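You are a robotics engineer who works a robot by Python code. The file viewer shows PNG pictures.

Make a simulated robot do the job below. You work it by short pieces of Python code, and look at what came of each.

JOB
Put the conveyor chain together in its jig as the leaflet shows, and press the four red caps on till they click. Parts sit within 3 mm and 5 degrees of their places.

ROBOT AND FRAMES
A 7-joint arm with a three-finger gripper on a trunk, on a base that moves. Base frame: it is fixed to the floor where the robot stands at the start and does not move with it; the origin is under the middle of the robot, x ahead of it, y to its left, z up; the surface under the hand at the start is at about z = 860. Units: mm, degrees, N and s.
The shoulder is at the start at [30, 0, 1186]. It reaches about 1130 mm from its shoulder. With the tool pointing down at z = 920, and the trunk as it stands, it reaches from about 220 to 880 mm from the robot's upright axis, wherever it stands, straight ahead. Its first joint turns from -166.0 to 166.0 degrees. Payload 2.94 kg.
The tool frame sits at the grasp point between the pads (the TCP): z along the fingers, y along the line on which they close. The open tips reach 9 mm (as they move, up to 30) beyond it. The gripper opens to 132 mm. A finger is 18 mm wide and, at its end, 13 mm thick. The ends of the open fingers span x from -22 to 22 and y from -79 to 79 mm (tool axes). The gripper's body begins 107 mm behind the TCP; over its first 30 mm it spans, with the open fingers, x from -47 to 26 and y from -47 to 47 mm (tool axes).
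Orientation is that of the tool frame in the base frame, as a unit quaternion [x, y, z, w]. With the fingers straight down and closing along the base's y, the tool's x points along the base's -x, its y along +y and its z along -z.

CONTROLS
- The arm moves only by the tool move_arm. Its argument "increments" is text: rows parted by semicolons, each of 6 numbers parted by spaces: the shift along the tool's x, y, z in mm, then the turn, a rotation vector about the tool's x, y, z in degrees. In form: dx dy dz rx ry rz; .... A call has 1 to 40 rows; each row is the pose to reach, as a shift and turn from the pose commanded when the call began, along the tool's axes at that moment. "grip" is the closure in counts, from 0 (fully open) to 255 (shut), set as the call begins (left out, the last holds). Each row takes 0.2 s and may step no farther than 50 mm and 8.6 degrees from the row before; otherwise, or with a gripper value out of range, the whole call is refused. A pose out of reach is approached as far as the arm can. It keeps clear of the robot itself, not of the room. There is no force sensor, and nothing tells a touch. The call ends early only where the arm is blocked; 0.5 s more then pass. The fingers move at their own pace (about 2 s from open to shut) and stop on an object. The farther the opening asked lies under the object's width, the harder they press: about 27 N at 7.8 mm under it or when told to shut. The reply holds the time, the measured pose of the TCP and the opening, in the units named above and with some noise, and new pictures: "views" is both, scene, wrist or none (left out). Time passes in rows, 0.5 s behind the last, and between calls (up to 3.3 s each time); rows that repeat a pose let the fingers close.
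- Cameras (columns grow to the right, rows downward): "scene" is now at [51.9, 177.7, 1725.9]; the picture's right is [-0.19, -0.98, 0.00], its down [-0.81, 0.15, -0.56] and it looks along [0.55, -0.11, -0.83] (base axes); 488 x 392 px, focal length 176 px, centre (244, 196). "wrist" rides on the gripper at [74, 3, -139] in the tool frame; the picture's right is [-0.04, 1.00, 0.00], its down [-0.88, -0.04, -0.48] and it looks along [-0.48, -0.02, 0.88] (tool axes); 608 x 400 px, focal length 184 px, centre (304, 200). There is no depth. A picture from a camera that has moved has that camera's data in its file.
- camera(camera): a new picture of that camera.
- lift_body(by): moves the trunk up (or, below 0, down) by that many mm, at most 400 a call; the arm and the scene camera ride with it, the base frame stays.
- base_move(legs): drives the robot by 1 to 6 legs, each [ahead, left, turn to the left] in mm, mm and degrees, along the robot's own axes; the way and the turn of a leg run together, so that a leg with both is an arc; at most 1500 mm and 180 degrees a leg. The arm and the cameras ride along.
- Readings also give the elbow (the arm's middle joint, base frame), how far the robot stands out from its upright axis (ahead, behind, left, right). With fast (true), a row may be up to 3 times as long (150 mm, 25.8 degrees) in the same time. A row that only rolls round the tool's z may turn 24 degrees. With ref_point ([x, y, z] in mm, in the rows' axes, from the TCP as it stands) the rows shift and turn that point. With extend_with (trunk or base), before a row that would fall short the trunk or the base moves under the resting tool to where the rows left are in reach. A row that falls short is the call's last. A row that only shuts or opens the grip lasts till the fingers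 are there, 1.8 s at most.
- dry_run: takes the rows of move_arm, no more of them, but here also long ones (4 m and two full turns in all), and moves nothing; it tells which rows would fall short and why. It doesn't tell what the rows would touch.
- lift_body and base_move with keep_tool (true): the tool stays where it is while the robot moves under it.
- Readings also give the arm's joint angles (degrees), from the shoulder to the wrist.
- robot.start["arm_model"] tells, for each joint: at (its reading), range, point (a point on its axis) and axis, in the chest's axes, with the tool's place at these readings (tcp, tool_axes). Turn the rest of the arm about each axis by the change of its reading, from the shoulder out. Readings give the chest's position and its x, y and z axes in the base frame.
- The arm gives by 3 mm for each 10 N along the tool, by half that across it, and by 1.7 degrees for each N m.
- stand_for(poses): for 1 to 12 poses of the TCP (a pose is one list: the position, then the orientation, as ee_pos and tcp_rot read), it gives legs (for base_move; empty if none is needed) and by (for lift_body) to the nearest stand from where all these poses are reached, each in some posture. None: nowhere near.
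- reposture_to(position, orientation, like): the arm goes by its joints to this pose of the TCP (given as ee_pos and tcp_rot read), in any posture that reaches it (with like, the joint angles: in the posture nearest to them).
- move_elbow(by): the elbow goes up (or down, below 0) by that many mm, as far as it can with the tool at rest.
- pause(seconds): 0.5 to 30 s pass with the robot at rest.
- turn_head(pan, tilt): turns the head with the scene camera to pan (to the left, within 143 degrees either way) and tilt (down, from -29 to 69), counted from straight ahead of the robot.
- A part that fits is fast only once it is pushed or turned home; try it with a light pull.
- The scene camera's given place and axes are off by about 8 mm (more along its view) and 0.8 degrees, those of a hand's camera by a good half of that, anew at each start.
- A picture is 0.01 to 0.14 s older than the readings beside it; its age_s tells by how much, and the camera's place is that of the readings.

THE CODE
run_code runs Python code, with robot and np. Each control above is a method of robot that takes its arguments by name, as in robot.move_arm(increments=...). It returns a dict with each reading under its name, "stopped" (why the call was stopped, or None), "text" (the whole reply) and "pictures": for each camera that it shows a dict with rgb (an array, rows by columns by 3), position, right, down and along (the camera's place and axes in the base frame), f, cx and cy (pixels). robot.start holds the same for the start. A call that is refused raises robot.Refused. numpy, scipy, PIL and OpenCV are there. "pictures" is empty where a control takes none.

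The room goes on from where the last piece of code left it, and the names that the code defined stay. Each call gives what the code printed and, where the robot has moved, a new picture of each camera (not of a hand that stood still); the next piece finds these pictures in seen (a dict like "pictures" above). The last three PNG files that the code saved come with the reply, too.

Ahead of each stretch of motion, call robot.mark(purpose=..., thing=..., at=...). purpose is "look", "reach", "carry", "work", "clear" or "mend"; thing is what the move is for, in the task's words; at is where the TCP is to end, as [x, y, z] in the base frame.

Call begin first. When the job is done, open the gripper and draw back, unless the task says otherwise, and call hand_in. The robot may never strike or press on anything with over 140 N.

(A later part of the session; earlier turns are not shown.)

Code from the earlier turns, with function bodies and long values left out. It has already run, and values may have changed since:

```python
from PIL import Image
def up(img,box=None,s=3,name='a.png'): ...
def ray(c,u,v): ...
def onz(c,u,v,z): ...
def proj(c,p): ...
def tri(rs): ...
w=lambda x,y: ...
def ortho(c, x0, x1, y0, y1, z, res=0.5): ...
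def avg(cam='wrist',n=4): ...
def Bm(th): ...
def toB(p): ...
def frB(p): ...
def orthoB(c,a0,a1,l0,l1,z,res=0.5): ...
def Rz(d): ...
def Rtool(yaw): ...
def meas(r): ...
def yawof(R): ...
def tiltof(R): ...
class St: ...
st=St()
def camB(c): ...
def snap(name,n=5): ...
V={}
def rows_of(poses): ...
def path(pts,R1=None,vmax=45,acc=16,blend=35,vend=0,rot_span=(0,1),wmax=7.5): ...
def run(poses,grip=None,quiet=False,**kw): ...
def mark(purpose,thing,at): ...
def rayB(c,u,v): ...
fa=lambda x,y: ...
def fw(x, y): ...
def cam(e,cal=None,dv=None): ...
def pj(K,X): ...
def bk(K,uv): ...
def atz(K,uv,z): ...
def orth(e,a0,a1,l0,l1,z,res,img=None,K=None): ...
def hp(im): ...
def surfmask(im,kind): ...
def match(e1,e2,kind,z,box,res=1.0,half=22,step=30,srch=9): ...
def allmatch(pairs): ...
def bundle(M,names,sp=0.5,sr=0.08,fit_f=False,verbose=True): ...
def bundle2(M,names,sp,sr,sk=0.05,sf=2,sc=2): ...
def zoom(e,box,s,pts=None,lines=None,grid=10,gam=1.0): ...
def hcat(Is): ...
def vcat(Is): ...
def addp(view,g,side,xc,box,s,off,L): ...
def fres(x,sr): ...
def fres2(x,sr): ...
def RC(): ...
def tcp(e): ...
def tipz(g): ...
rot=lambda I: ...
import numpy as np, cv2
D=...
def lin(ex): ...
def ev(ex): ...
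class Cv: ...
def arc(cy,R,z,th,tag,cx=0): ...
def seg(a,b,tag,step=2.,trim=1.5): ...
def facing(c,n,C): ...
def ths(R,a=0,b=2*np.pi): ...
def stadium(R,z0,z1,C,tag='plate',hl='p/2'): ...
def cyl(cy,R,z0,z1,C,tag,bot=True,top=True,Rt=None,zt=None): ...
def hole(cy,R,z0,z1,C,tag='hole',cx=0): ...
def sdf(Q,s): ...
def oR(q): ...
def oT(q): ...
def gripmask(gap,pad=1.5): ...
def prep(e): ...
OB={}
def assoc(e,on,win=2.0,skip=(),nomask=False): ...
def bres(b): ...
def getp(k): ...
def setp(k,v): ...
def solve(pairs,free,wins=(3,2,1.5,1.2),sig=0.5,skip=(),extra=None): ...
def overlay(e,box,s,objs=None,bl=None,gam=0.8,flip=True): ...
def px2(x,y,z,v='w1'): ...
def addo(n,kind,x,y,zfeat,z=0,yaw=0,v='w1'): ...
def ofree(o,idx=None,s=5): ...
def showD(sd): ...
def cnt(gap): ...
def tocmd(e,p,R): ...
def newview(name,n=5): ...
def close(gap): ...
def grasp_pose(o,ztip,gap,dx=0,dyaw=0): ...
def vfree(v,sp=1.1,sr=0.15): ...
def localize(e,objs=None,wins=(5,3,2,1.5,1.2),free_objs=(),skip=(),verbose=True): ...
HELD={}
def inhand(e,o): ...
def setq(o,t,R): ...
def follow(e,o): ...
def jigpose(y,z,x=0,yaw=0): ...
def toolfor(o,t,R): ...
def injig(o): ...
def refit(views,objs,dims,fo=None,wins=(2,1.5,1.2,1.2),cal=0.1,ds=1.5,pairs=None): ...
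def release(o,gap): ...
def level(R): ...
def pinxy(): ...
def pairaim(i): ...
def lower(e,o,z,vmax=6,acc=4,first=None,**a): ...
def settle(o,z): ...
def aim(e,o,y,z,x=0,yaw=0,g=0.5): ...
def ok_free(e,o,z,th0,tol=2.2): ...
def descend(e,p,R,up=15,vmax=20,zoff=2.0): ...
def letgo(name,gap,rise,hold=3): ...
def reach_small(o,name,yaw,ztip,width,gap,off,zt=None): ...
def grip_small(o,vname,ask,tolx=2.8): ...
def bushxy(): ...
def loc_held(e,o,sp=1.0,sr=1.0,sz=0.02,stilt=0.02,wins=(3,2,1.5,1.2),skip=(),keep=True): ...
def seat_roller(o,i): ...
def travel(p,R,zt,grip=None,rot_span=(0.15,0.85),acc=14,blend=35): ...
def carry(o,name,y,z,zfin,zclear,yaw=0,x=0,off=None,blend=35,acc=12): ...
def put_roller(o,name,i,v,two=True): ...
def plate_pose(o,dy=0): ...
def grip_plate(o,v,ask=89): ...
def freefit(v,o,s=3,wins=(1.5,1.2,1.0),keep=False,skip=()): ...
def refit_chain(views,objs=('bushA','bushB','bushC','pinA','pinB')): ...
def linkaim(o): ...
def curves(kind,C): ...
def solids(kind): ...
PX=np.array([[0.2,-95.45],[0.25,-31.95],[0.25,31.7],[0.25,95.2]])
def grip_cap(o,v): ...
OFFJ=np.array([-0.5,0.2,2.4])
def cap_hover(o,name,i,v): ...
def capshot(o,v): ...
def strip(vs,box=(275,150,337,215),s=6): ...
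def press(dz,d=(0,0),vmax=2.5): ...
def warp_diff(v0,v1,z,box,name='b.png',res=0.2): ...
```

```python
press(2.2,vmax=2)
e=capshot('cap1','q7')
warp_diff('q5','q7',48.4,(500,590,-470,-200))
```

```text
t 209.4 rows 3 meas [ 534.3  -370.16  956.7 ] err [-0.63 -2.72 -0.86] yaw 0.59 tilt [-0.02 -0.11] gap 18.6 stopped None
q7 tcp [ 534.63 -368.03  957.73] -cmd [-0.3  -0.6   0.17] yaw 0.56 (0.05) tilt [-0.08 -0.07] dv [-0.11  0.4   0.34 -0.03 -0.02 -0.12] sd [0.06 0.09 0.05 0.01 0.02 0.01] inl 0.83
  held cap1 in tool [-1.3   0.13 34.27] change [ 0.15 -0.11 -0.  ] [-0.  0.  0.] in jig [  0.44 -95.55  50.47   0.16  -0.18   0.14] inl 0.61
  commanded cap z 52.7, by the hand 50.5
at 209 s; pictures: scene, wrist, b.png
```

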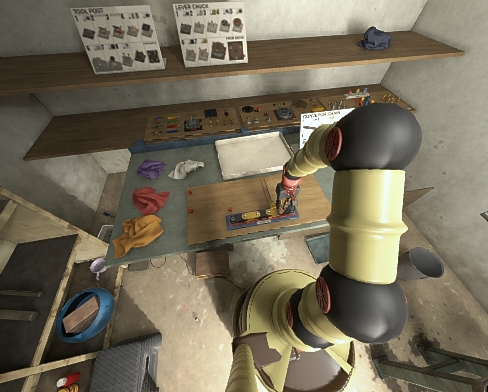

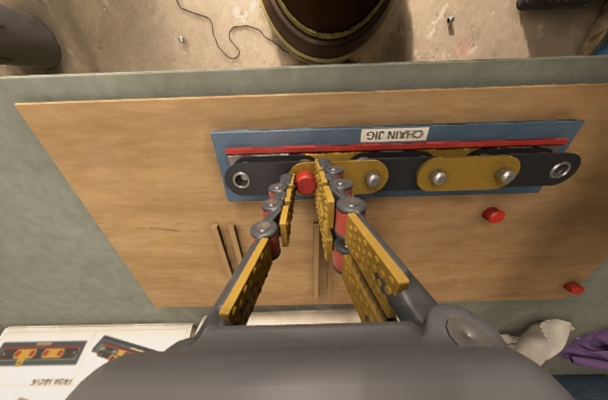

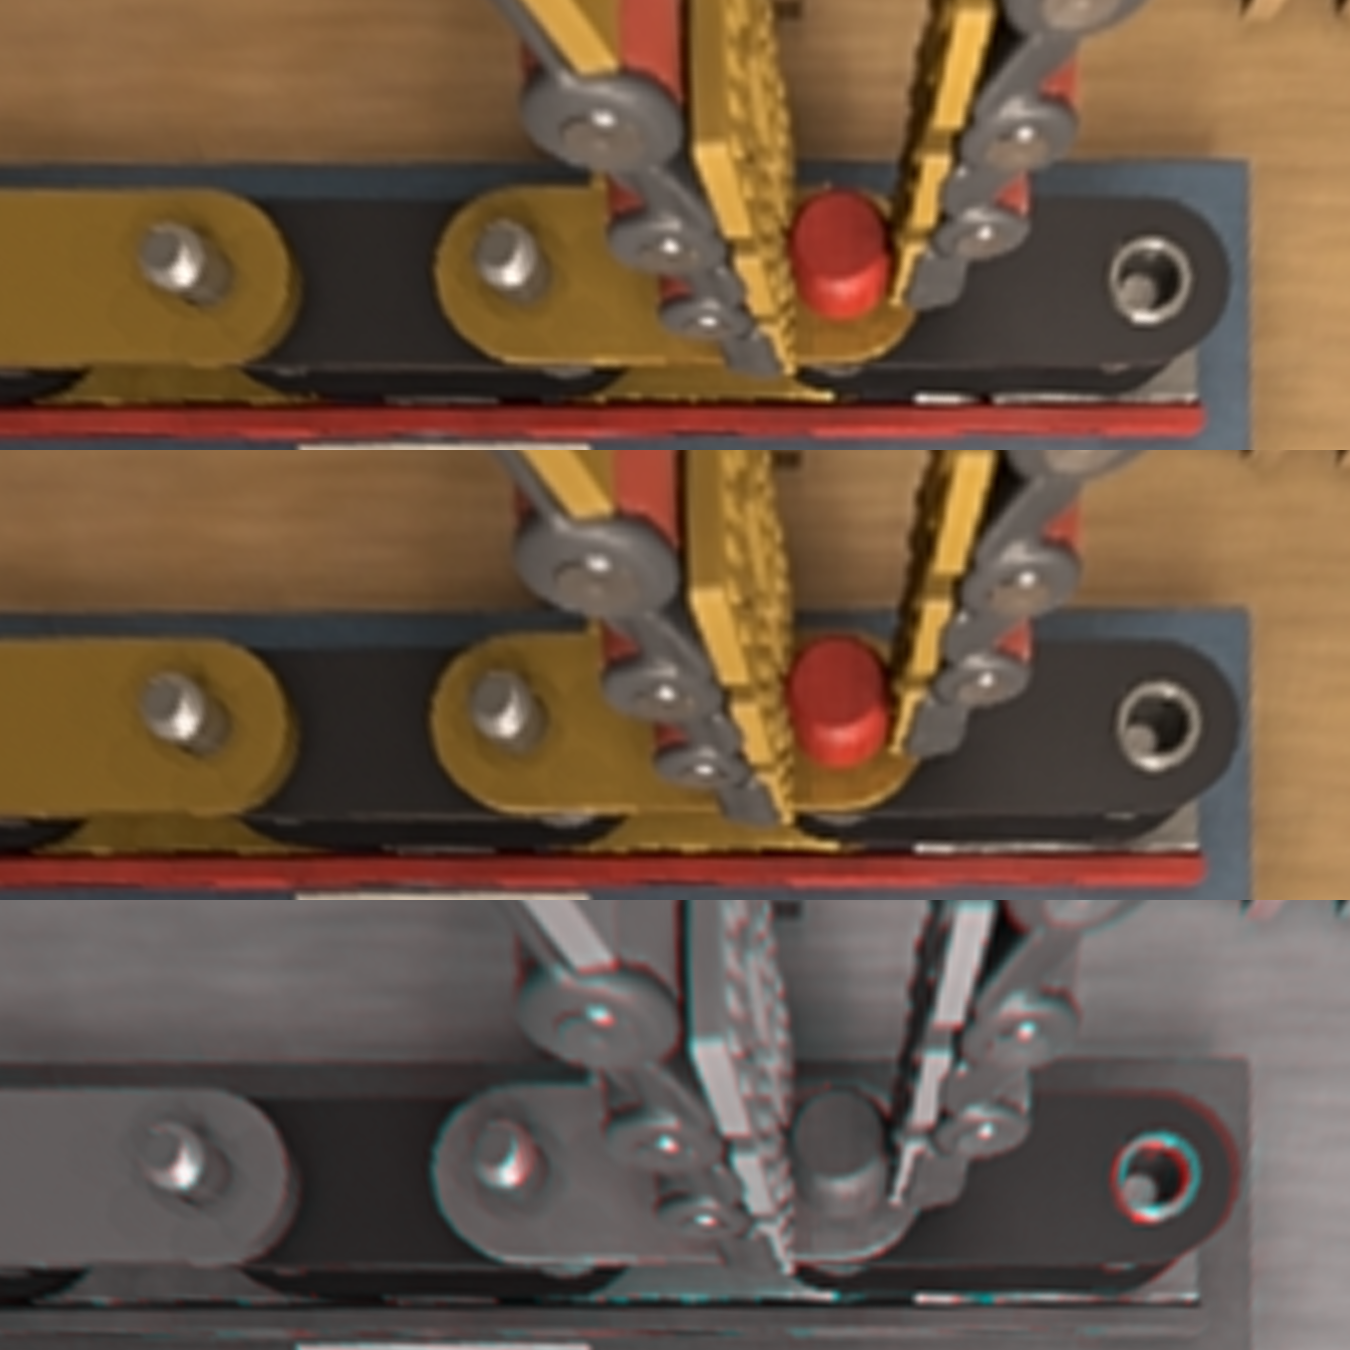

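```python
press(-6.2,vmax=3)
e=capshot('cap1','q8')
warp_diff('q4','q8',48.4,(500,590,-470,-200))
print(e['zc'],injig('cap1'))
def seat_cap(o,i):
    HELD.pop(o,None); t,R=jigpose(PX[i][1],48.9,PX[i][0]); setq(o,t,R)
if injig('cap1')[2]<48.2:
    release('first red cap',36); seat_cap('cap1',0)
    reach_small('cap2','second red cap',0,4,18.5,36,np.array([-0.8,0.3,2.3]),zt=D['zb']+104)
    grip_cap('cap2','r1')
```

```text
t 210.6 rows 4 meas [ 533.45 -370.16  954.1 ] err [-1.48 -2.73  2.74] yaw 0.70 tilt [0.02 0.11] gap 18.6 stopped None
q8 tcp [ 534.6  -368.28  954.55] -cmd [-0.33 -0.84  3.19] yaw 0.56 (0.04) tilt [0.06 0.18] dv [ 0.38 -0.99  0.98 -0.1  -0.01  0.03] sd [0.06 0.08 0.05 0.01 0.02 0.01] inl 0.83
  held cap1 in tool [-1.29  0.17 34.27] change [ 0.16 -0.07 -0.  ] [-0.  0. -0.] in jig [  0.49 -95.6   47.3    0.16   0.08  -0.01] inl 0.75
  commanded cap z 46.5, by the hand 47.3
46.505197775616125 [  0.65 -95.53  47.3    0.16   0.08  -0.01]
t 211.8 rows 1 meas [ 534.17 -369.36  952.6 ] err [-0.76 -1.93  1.24] yaw 0.70 tilt [0.02 0.11] gap 35.8 stopped None
t 214.9 rows 13 meas [ 610.74 -110.91  905.9 ] err [-2.48 -0.63  2.26] yaw 0.01 tilt [-0.18  0.27] gap 35.8 stopped None
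r1 tcp [ 611.49 -110.5   905.42] -cmd [-1.73 -0.23  1.78] yaw 0.03 (0.03) tilt [-0.01  0.23] dv [ 0.02  0.82 -1.06 -0.01 -0.03 -0.03] sd [0.06 0.06 0.05 0.01 0.02 0.01] inl 0.75
  before closing [-1.57 -0.01 32.43]
t 215.8 rows 1 meas [ 610.64 -110.87  906.2 ] err [-2.57 -0.6   2.56] yaw 0.01 tilt [-0.23  0.04] gap 19.3 stopped None
r1g tcp [ 611.3  -110.45  905.73] -cmd [-1.92 -0.18  2.09] yaw 0.03 (0.03) tilt [-0.07  0.18] dv [-0.01  0.79 -0.98 -0.01 -0.03 -0.03] sd [0.05 0.06 0.05 0.01 0.02 0.01] inl 0.75
  held [-1.74  0.06 32.74]
at 216 s; pictures: scene, wrist, b.png, a.png
```

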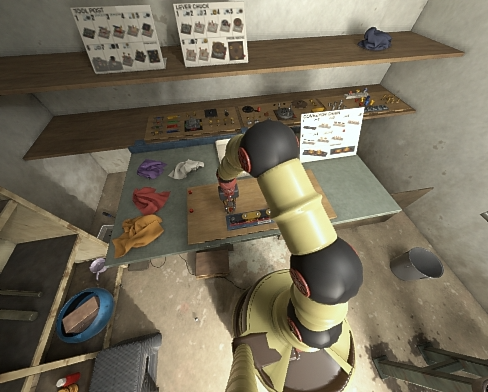

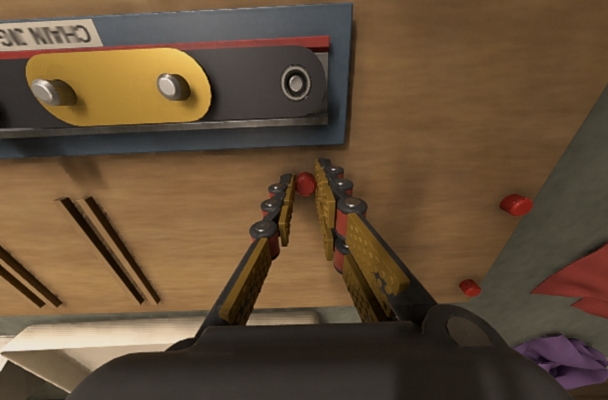

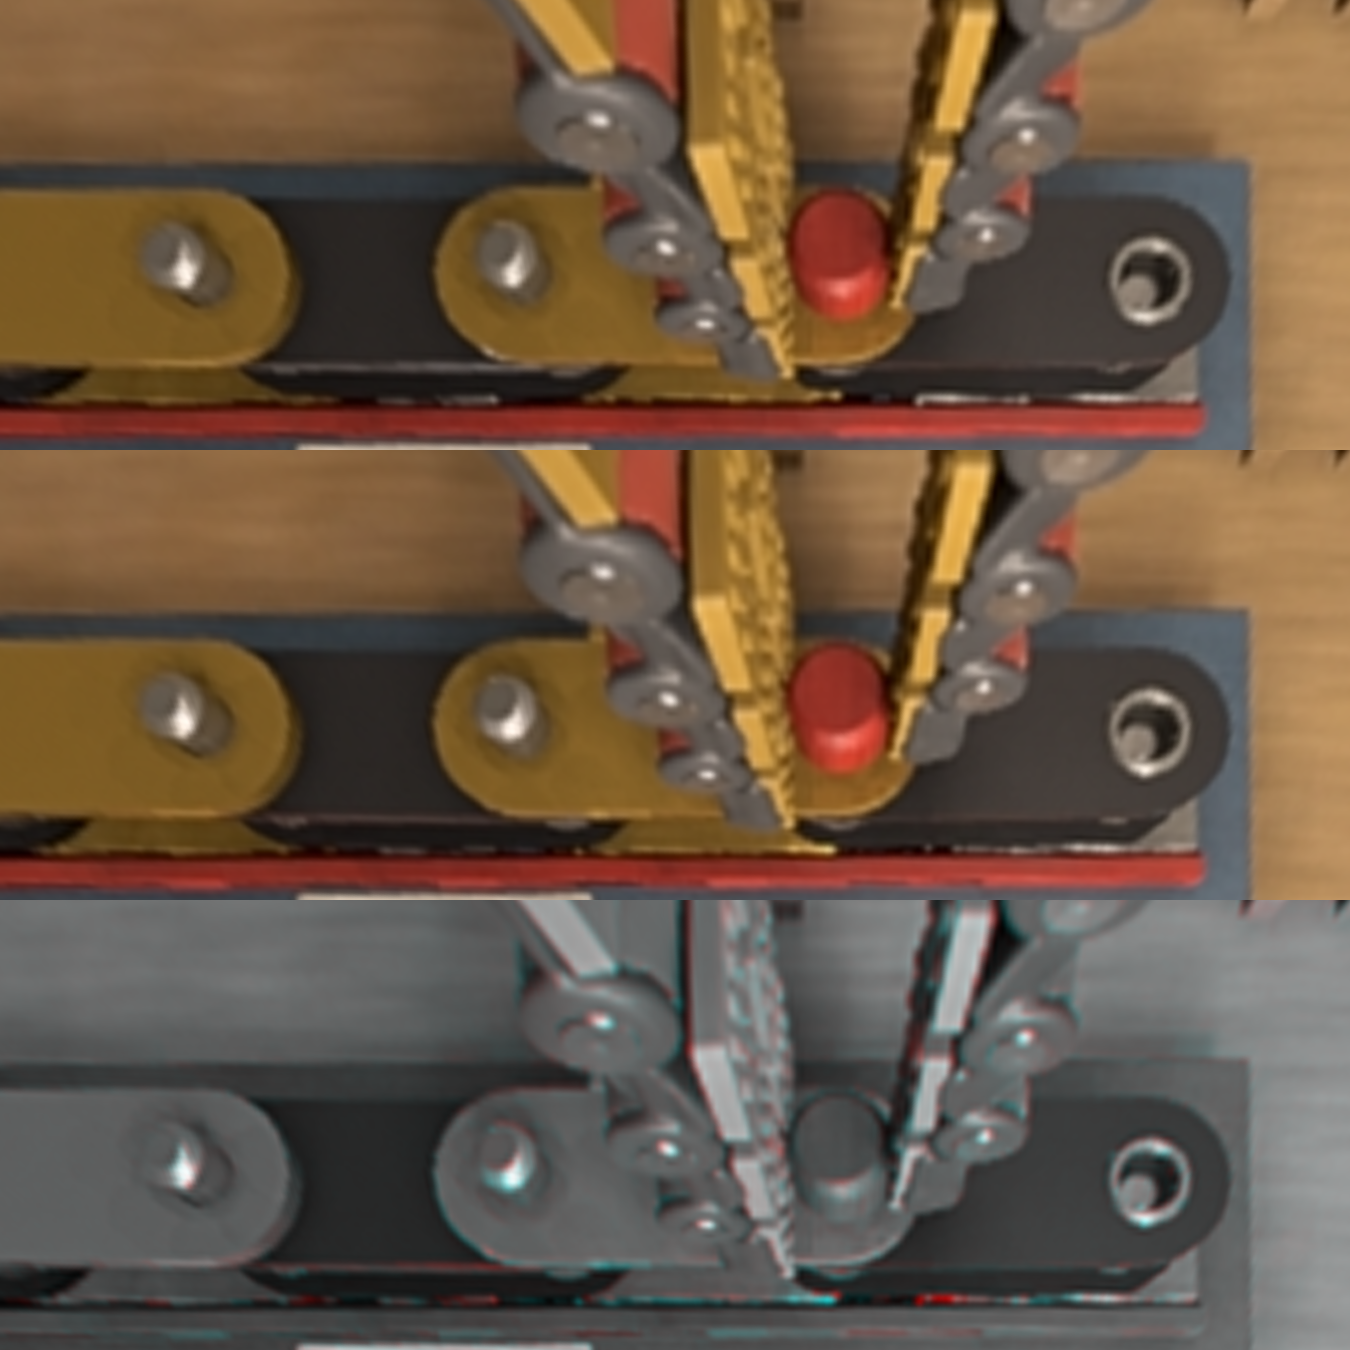

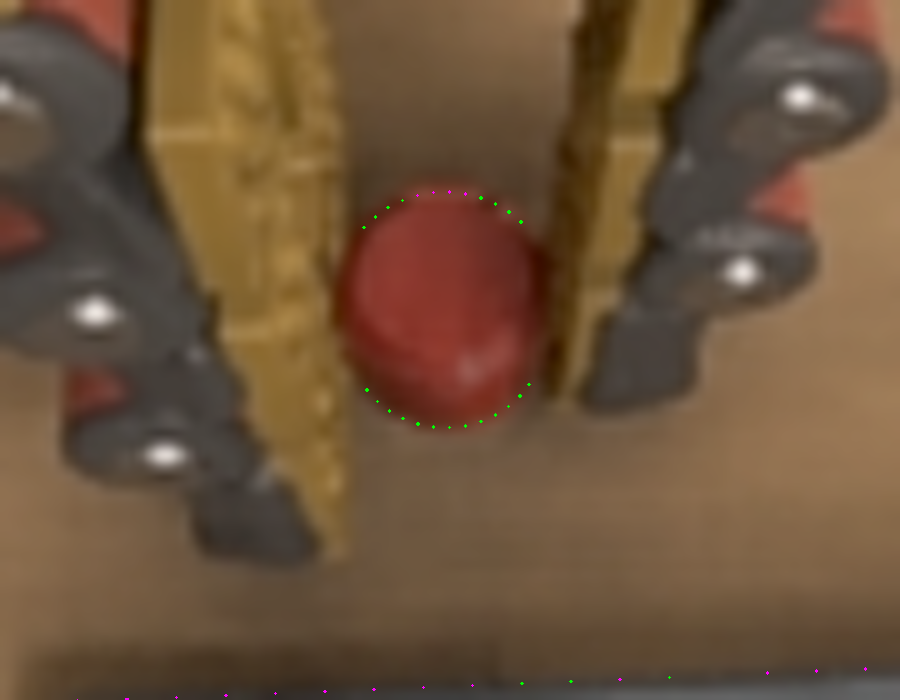

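```python
OFFJ=np.array([-0.7,-0.2,2.4])
def cap_on(o,name,i,v,zpress=41):
    e=cap_hover(o,name,i,v+'h'); A=dict(x=PX[i][0],y=PX[i][1])
    if np.linalg.norm(injig(o)[:2]-PX[i])>3.5: return False
    lower(e,o,53.5,vmax=3,acc=2,first=2,g=0.7,**A)
    e=capshot(o,v+'f'); j=injig(o)
    if j[2]>55.3: strip([v+'h',v+'f']); return False
    mark('work',name,st.p+OFFJ+[0,0,-4.5])
    press(zpress-e['zc'],(0.5*(PX[i][0]-j[0]),0.5*(PX[i][1]-j[1])))
    e=capshot(o,v+'p'); strip([v+'h',v+'f',v+'p'],s=8); return True
cap_on('cap2','second red cap',1,'r2')
```

```text
t 218.4 rows 11 meas [ 534.24 -306.93  967.9 ] err [-0.2  -2.74  0.57] yaw 0.12 tilt [-0.23  0.04] gap 19.3 stopped None
r2h tcp [ 534.34 -304.92  969.33] -cmd [-0.1  -0.73  2.01] yaw 0.05 (-0.17) tilt [-0.23  0.08] dv [ 0.87  0.25 -0.38 -0.12  0.11  0.  ] sd [0.07 0.07 0.06 0.01 0.02 0.01] inl 0.84
  held cap2 in tool [-1.52  0.13 32.74] change [0.22 0.07 0.  ] [-0.  0.  0.] in jig [  0.5  -32.36  63.6   -0.17  -0.09   0.16] inl 0.88
t 219.7 rows 5 meas [ 532.65 -304.63  959.3 ] err [-1.72 -0.68  2.41] yaw 0.48 tilt [-0.23  0.04] gap 19.3 stopped None
r2f tcp [ 533.39 -303.78  960.57] -cmd [-0.98  0.17  3.68] yaw 0.27 (-0.07) tilt [-0.24 -0.01] dv [-0.05  1.02  0.19 -0.01 -0.14 -0.16] sd [0.06 0.07 0.06 0.01 0.02 0.01] inl 0.85
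  held cap2 in tool [-1.52  0.03 32.74] change [ 0.   -0.09 -0.  ] [-0.  0.  0.] in jig [ -0.46 -31.35  54.84   0.05  -0.18   0.18] inl 0.80
  commanded cap z 53.6, by the hand 54.8
t 221.3 rows 7 meas [ 534.43 -306.15  951.  ] err [-0.29 -1.86  6.67] yaw 0.48 tilt [-0.27 -0.19] gap 18.7 stopped None
r2p tcp [ 535.28 -304.45  952.76] -cmd [ 0.56 -0.16  8.43] yaw 0.45 (0.11) tilt [-0.2  -0.08] dv [-0.28  1.49  1.22 -0.05 -0.04  0.02] sd [0.06 0.07 0.05 0.01 0.02 0.01] inl 0.84
  held cap2 in tool [-1.12  0.32 32.74] change [0.39 0.19 0.  ] [-0.  0.  0.] in jig [  1.06 -31.79  47.02   0.23  -0.26   0.14] inl 0.75
  commanded cap z 41.0, by the hand 47.0
at 221 s; pictures: scene, wrist, a.png
```

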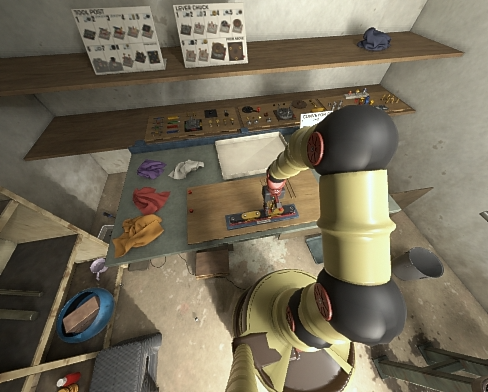

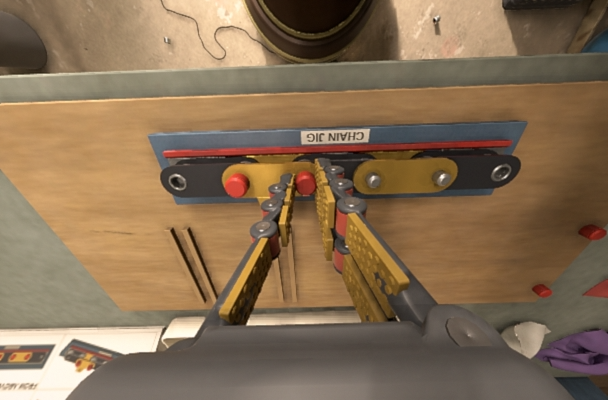

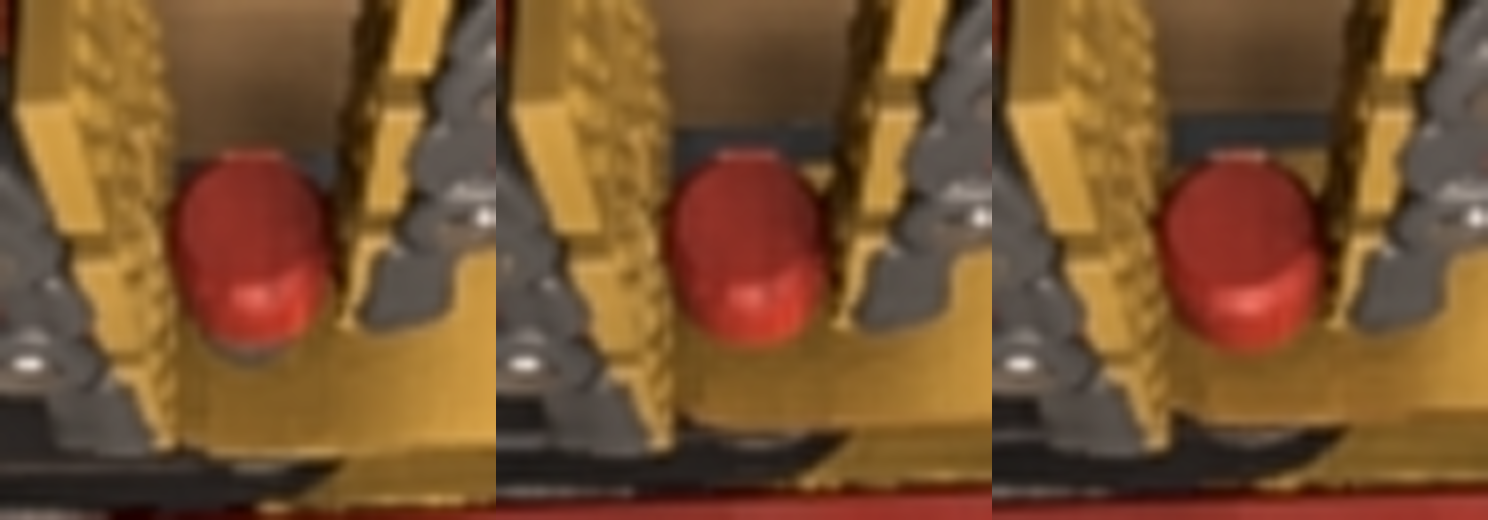

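```python
def pull(o,v,vp,up=5.2):
    follow(V[vp],o); z0=injig(o)[2]
    press(z0+up-V[vp]['zc'],(-0.3,0),vmax=4)
    e=capshot(o,v); print('  rise %.1f lag %.1f'%(injig(o)[2]-z0,e['zc']-injig(o)[2]))
    l=OB[o][1][1]; warp_diff(vp,v,48.4,(500,590,l-135,l+135)); return z0
z0=pull('cap2','r3','r2p')
```

```text
t 222.8 rows 5 meas [ 532.6  -305.89  957.3 ] err [-1.82 -1.6   1.75] yaw 0.48 tilt [0. 0.] gap 18.7 stopped None
r3 tcp [ 534.11 -304.19  958.36] -cmd [-0.31  0.1   2.8 ] yaw 0.52 (0.19) tilt [-0.    0.03] dv [1.26 0.53 1.16 0.02 0.05 0.06] sd [0.06 0.07 0.06 0.01 0.02 0.01] inl 0.84
  held cap2 in tool [-1.02  0.26 32.74] change [ 0.49  0.13 -0.  ] [0. 0. 0.] in jig [ -0.1  -31.52  52.63   0.3   -0.15  -0.06] inl 0.58
  commanded cap z 52.2, by the hand 52.6
  rise 5.6 lag -0.4
at 223 s; pictures: scene, wrist, b.png
```

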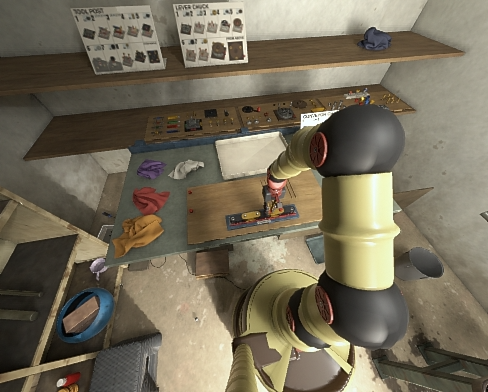

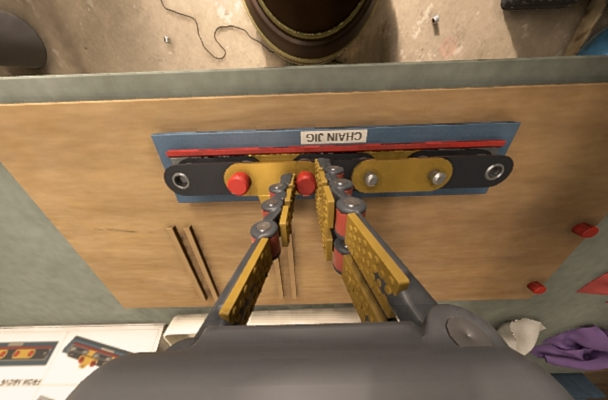

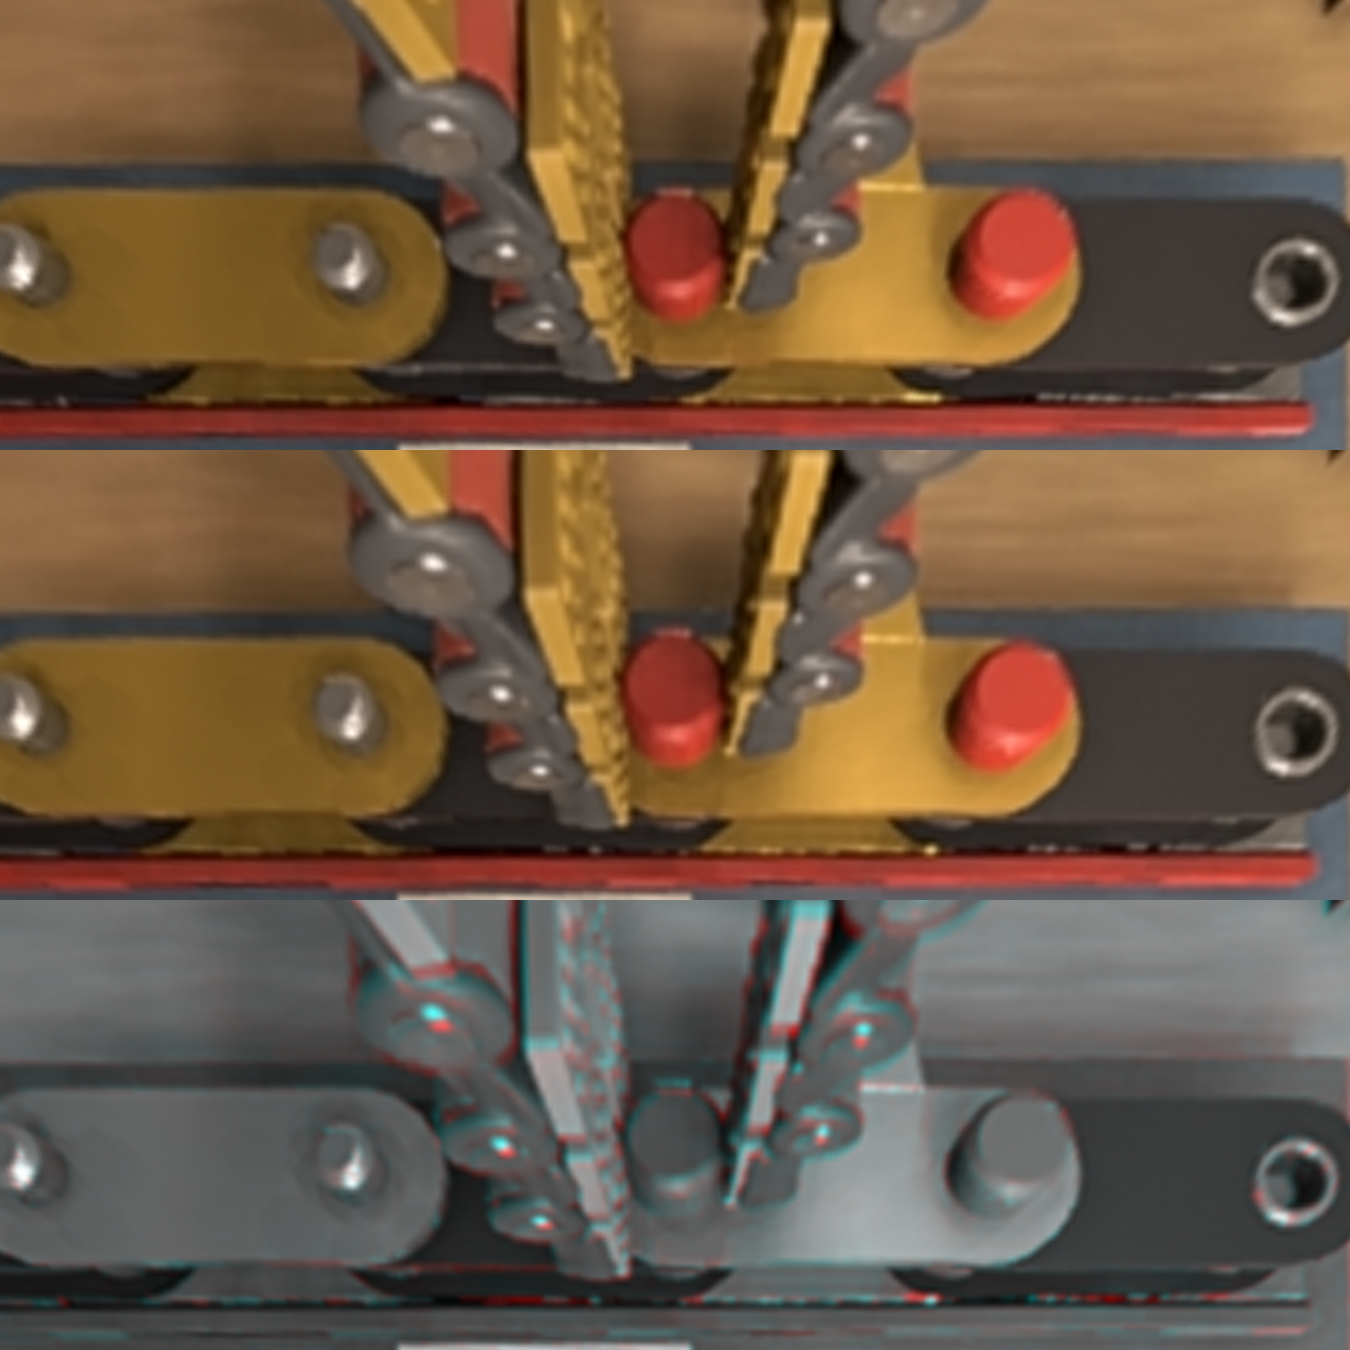

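```python
HELD['cap2']=(np.array([-0.6,0.25,31.7]),HELD['cap2'][1])
mark('mend','second red cap',st.p+OFFJ+[0,0,-5])
press(9.5,vmax=5)
e=capshot('cap2','r4')
A=dict(x=PX[1][0],y=PX[1][1])
lower(e,'cap2',53.5,vmax=3,acc=2,first=1,g=0.7,**A)
e=capshot('cap2','r5'); j=injig('cap2')
if j[2]<55.3:
    mark('work','second red cap',st.p+OFFJ+[0,0,-5])
    press(38.5-e['zc'],(0.5*(PX[1][0]-j[0]),0.5*(PX[1][1]-j[1])))
    e=capshot('cap2','r6'); strip(['r4','r5','r6'],s=8)
```

```text
t 223.9 rows 5 meas [ 532.87 -304.61  967.6 ] err [-1.55 -0.32  2.55] yaw 0.48 tilt [-0.25 -0.07] gap 18.7 stopped None
r4 tcp [ 534.04 -303.34  967.21] -cmd [-0.38  0.95  2.16] yaw 0.51 (0.18) tilt [-0.28  0.02] dv [ 0.45  0.76  0.38 -0.03 -0.03  0.03] sd [0.07 0.08 0.06 0.01 0.02 0.01] inl 0.83
  held cap2 in tool [-0.4   0.52 31.7 ] change [0.2  0.27 0.  ] [-0.  0.  0.] in jig [ -0.94 -30.42  62.52   0.3   -0.16   0.21] inl 1.00
  commanded cap z 62.8, by the hand 62.5
t 225.1 rows 5 meas [ 534.42 -306.46  958.8 ] err [-1.09 -1.26  2.98] yaw 0.01 tilt [-0.34  0.06] gap 18.7 stopped None
r5 tcp [ 535.57 -304.97  959.45] -cmd [0.06 0.24 3.63] yaw 0.04 (-0.05) tilt [-0.28  0.01] dv [-0.24  0.27  0.63 -0.03 -0.1   0.02] sd [0.06 0.07 0.06 0.01 0.02 0.01] inl 0.83
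  held cap2 in tool [-0.43  0.35 31.7 ] change [0.17 0.1  0.  ] [0. 0. 0.] in jig [  0.62 -32.22  54.77  -0.17  -0.16   0.22] inl 0.83
  commanded cap z 53.5, by the hand 54.8
t 226.9 rows 8 meas [ 533.83 -304.32  951.4 ] err [-1.41  0.69 10.61] yaw 0.01 tilt [-0.36 -0.05] gap 18.7 stopped None
r6 tcp [ 535.05 -304.2   952.1 ] -cmd [-0.19  0.81 11.32] yaw -0.04 (-0.13) tilt [-0.22 -0.02] dv [-0.49  1.27 -0.82  0.03 -0.03 -0.02] sd [0.06 0.07 0.05 0.01 0.02 0.01] inl 0.83
  held cap2 in tool [-0.48  0.22 31.7 ] change [ 0.12 -0.03  0.  ] [0. 0. 0.] in jig [  0.18 -31.61  47.41  -0.25  -0.2    0.15] inl 0.86
  commanded cap z 38.5, by the hand 47.4
at 227 s; pictures: scene, wrist, a.png
```

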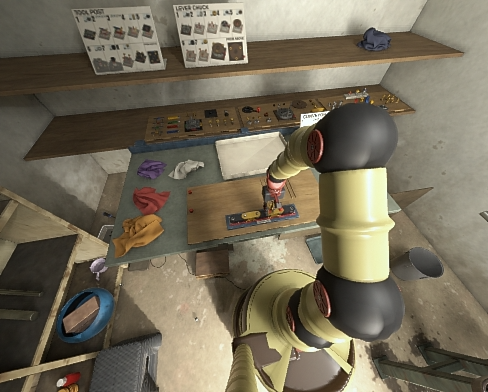

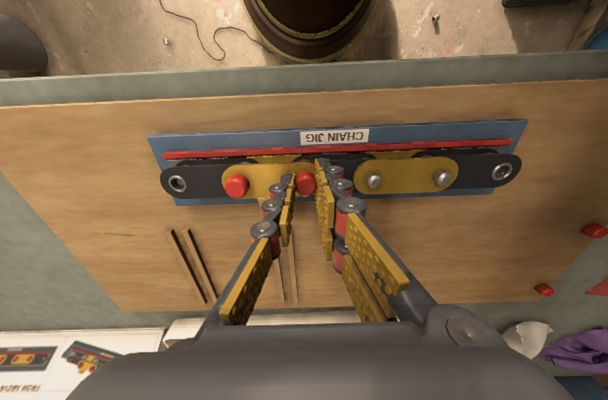

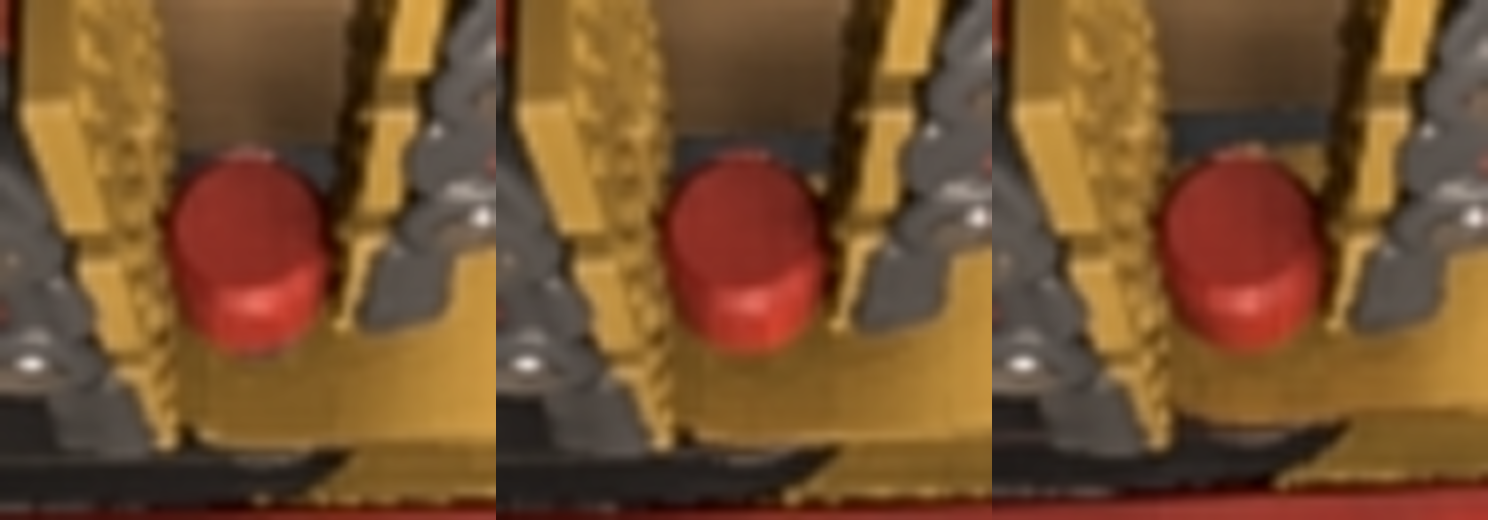

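```python
z0=pull('cap2','r7','r6',up=5.0)
```

```text
t 228.7 rows 6 meas [ 533.31 -306.58  956.9 ] err [-1.64 -1.57  2.2 ] yaw 0.01 tilt [-0.36 -0.05] gap 18.7 stopped None
r7 tcp [ 534.64 -304.9   958.01] -cmd [-0.3   0.12  3.31] yaw 0.03 (-0.06) tilt [-0.24 -0.03] dv [ 0.17  0.12  1.51 -0.11  0.03  0.01] sd [0.06 0.07 0.06 0.01 0.02 0.01] inl 0.85
  held cap2 in tool [-0.63  0.3  31.7 ] change [-0.03  0.05 -0.  ] [0. 0. 0.] in jig [ -0.09 -32.23  53.32  -0.19  -0.21   0.17] inl 0.74
  commanded cap z 52.4, by the hand 53.3
  rise 5.9 lag -0.9
at 229 s; pictures: scene, wrist, b.png
```

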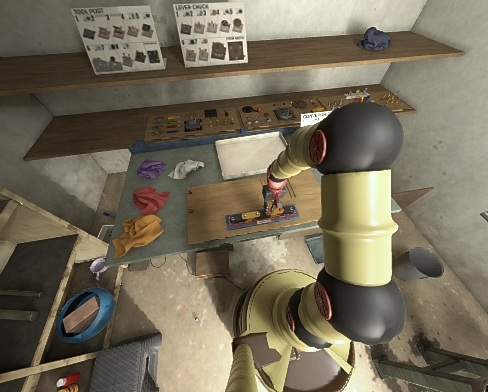

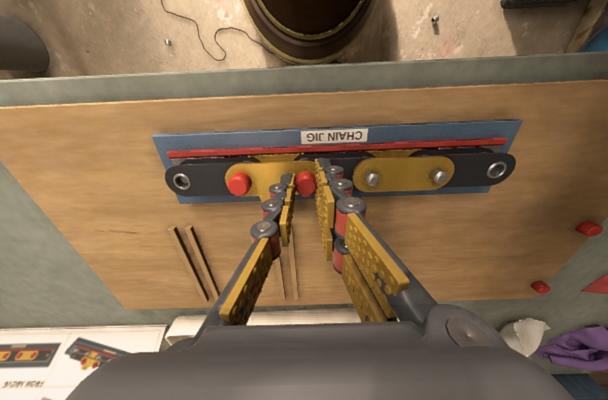

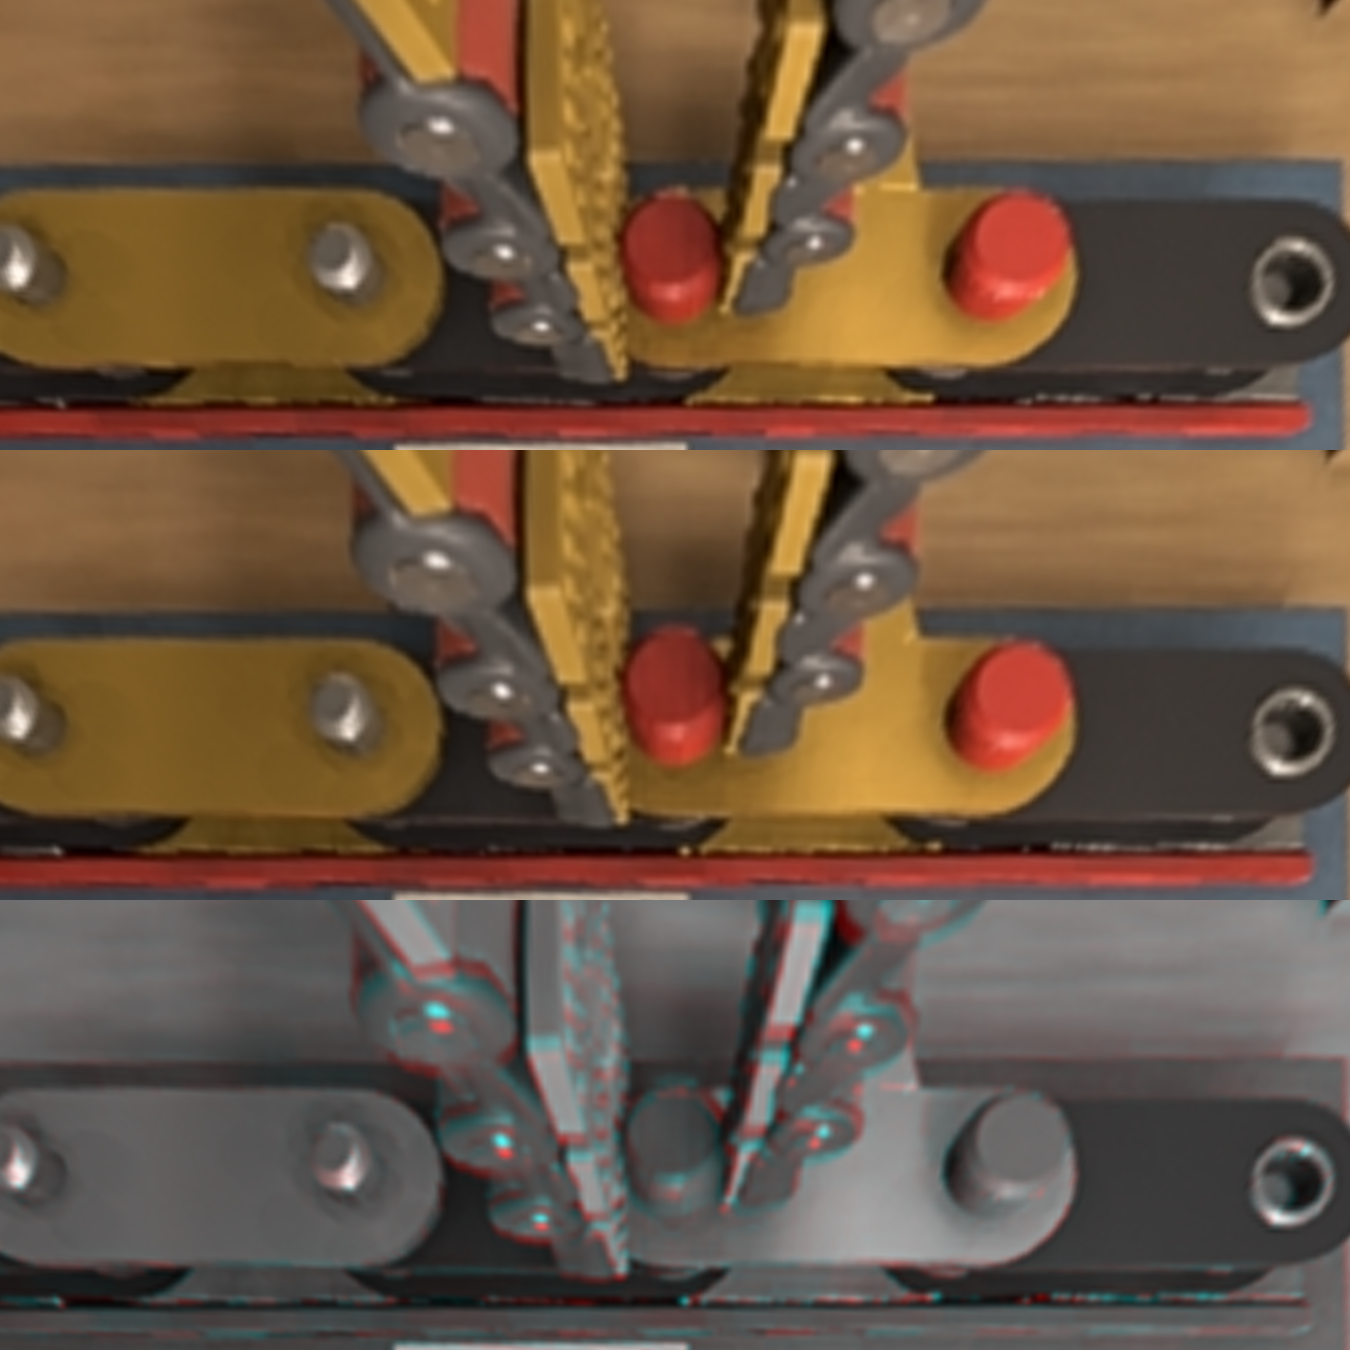

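```python
HELD['cap2']=(np.array([-0.3,0.3,31.05]),HELD['cap2'][1])
mark('mend','second red cap',st.p+OFFJ+[0,0,-5])
press(25,vmax=12)
e=capshot('cap2','r8')
bl=localize(e,[o for o in e['objs'] if o!='cap2'],free_objs=['tab','cap1']); print(injig('tab'),injig('cap1'))
K=cam(e); c=jigpose(PX[1][1],0,PX[1][0])[0]; th=np.linspace(0,2*np.pi,24); ring=lambda r,z:pj(K,c+np.stack([r*np.cos(th),r*np.sin(th),z+0*th],1))
zoom(e,(215,140,345,215),11,pts=[(ring(3.6,59.3),'cyan'),(ring(5.8,56.8),'lime'),(ring(6,48.4),'blue')],grid=0).rotate(180).save('a.png')
```

```text
t 230.8 rows 8 meas [ 532.38 -305.92  981.6 ] err [-2.56 -0.9   1.9 ] yaw 0.01 tilt [-0.36 -0.05] gap 18.7 stopped None
r8 tcp [ 533.6  -305.15  981.75] -cmd [-1.34 -0.13  2.05] yaw 0.03 (-0.06) tilt [-0.31 -0.01] dv [ 1.09 -0.82 -0.16  0.07  0.05  0.13] sd [0.07 0.08 0.06 0.01 0.02 0.01] inl 0.83
  held cap2 in tool [-0.65  0.5  31.05] change [-0.35  0.2  -0.  ] [-0.  0.  0.] in jig [ -1.14 -32.27  77.72  -0.19  -0.19   0.24] inl 0.87
  commanded cap z 78.1, by the hand 77.7
r8 tcp [ 533.58 -305.13  981.73] -cmd [-1.37 -0.12  2.03] yaw 0.03 (-0.06) tilt [-0.3  -0.01] dv [ 1.04 -0.8  -0.19  0.06  0.04  0.13] sd [0.08 0.09 0.06 0.01 0.02 0.01] inl 0.85
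[ -0.45 -63.5   44.4    0.55   0.     0.  ] [  0.11 -95.66  48.9   -0.     0.     0.  ]
at 231 s; pictures: scene, wrist, a.png
```

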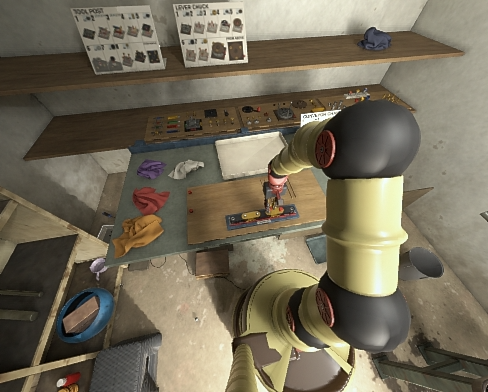

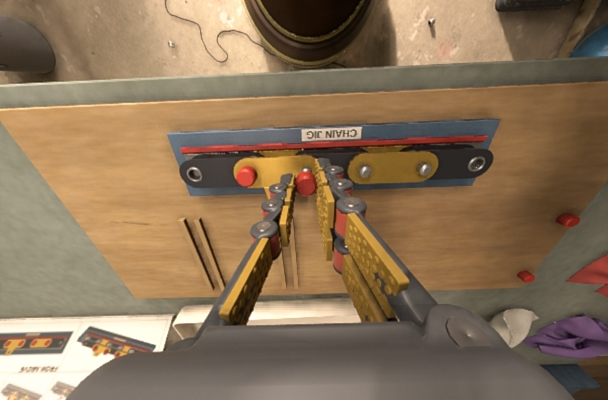

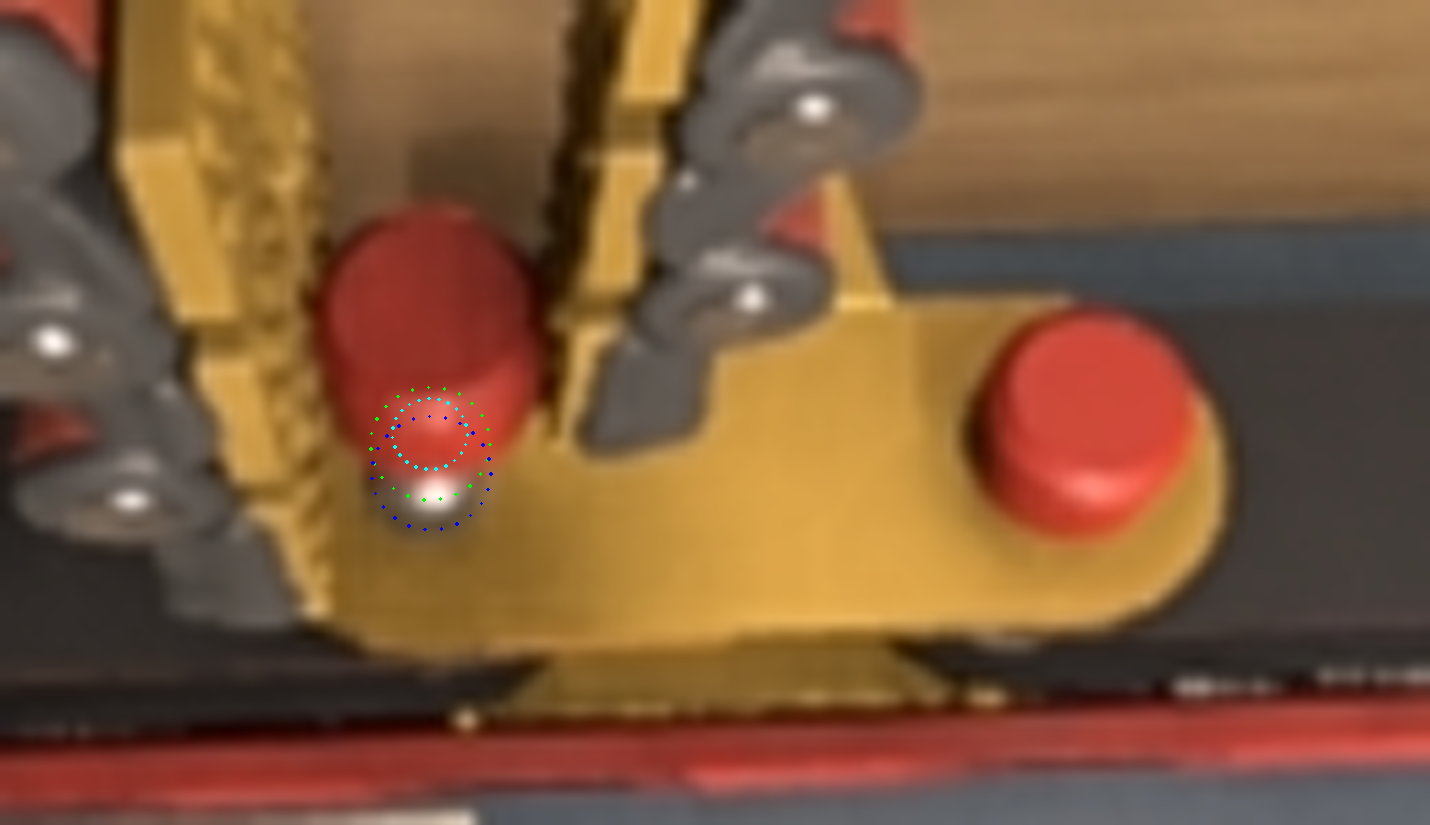

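```python
HELD['cap2']=(np.array([-0.5,0.35,30.8]),HELD['cap2'][1]); PX[1]=[-0.2,-31.8]
A=dict(x=PX[1][0],y=PX[1][1])
lower(V['r8'],'cap2',53,vmax=5,acc=2,first=8,g=0.5,**A)
e=capshot('cap2','r9'); j=injig('cap2')
if j[2]<55.3:
    mark('work','second red cap',st.p+OFFJ+[0,0,-5])
    press(43.5-e['zc'],(0.5*(PX[1][0]-j[0]),0.5*(PX[1][1]-j[1])))
    e=capshot('cap2','r10')
    press(-6)
    e=capshot('cap2','r11'); strip(['r9','r10','r11'],s=8)
```

```text
t 232.6 rows 8 meas [ 533.69 -304.7   958.1 ] err [-2.03 -0.33  3.66] yaw 0.01 tilt [-0.38 -0.16] gap 18.7 stopped None
r9 tcp [ 535.14 -304.19  957.84] -cmd [-0.58  0.19  3.4 ] yaw 0.01 (-0.24) tilt [-0.31 -0.06] dv [ 1.   -0.1   0.23 -0.05  0.04 -0.02] sd [0.06 0.07 0.06 0.01 0.02 0.01] inl 0.85
  held cap2 in tool [-0.34  0.26 30.8 ] change [ 0.16 -0.09  0.  ] [0. 0. 0.] in jig [  0.09 -31.57  54.05  -0.2   -0.23   0.24] inl 0.75
  commanded cap z 53.1, by the hand 54.1
t 233.9 rows 6 meas [ 533.75 -305.68  950.6 ] err [-1.75 -1.15  5.71] yaw 0.01 tilt [-0.38 -0.16] gap 18.7 stopped None
r10 tcp [ 534.96 -304.5   951.55] -cmd [-0.54  0.04  6.67] yaw 0.01 (-0.24) tilt [-0.27 -0.09] dv [-0.86  0.26  0.31 -0.02 -0.07 -0.09] sd [0.06 0.07 0.05 0.01 0.02 0.01] inl 0.87
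  held cap2 in tool [-0.39  0.34 30.8 ] change [ 0.11 -0.01  0.  ] [0. 0. 0.] in jig [ -0.02 -31.82  47.77  -0.21  -0.27   0.21] inl 0.71
  commanded cap z 43.5, by the hand 47.8
t 235.0 rows 4 meas [ 534.3 -304.5  949.9] err [-1.2   0.03 11.01] yaw 0.01 tilt [-0.36 -0.05] gap 18.7 stopped None
r11 tcp [ 535.23 -304.45  950.24] -cmd [-0.27  0.09 11.36] yaw -0.05 (-0.29) tilt [-0.31 -0.05] dv [-0.05  1.19 -0.36 -0.02  0.04  0.01] sd [0.06 0.07 0.05 0.01 0.02 0.01] inl 0.86
  held cap2 in tool [-1.64  0.62 30.79] change [-1.14  0.27 -0.01] [-0.  0.  0.] in jig [  1.48 -31.47  46.46  -0.26  -0.22   0.24] inl 1.00
  commanded cap z 37.5, by the hand 46.5
at 235 s; pictures: scene, wrist, a.png
```

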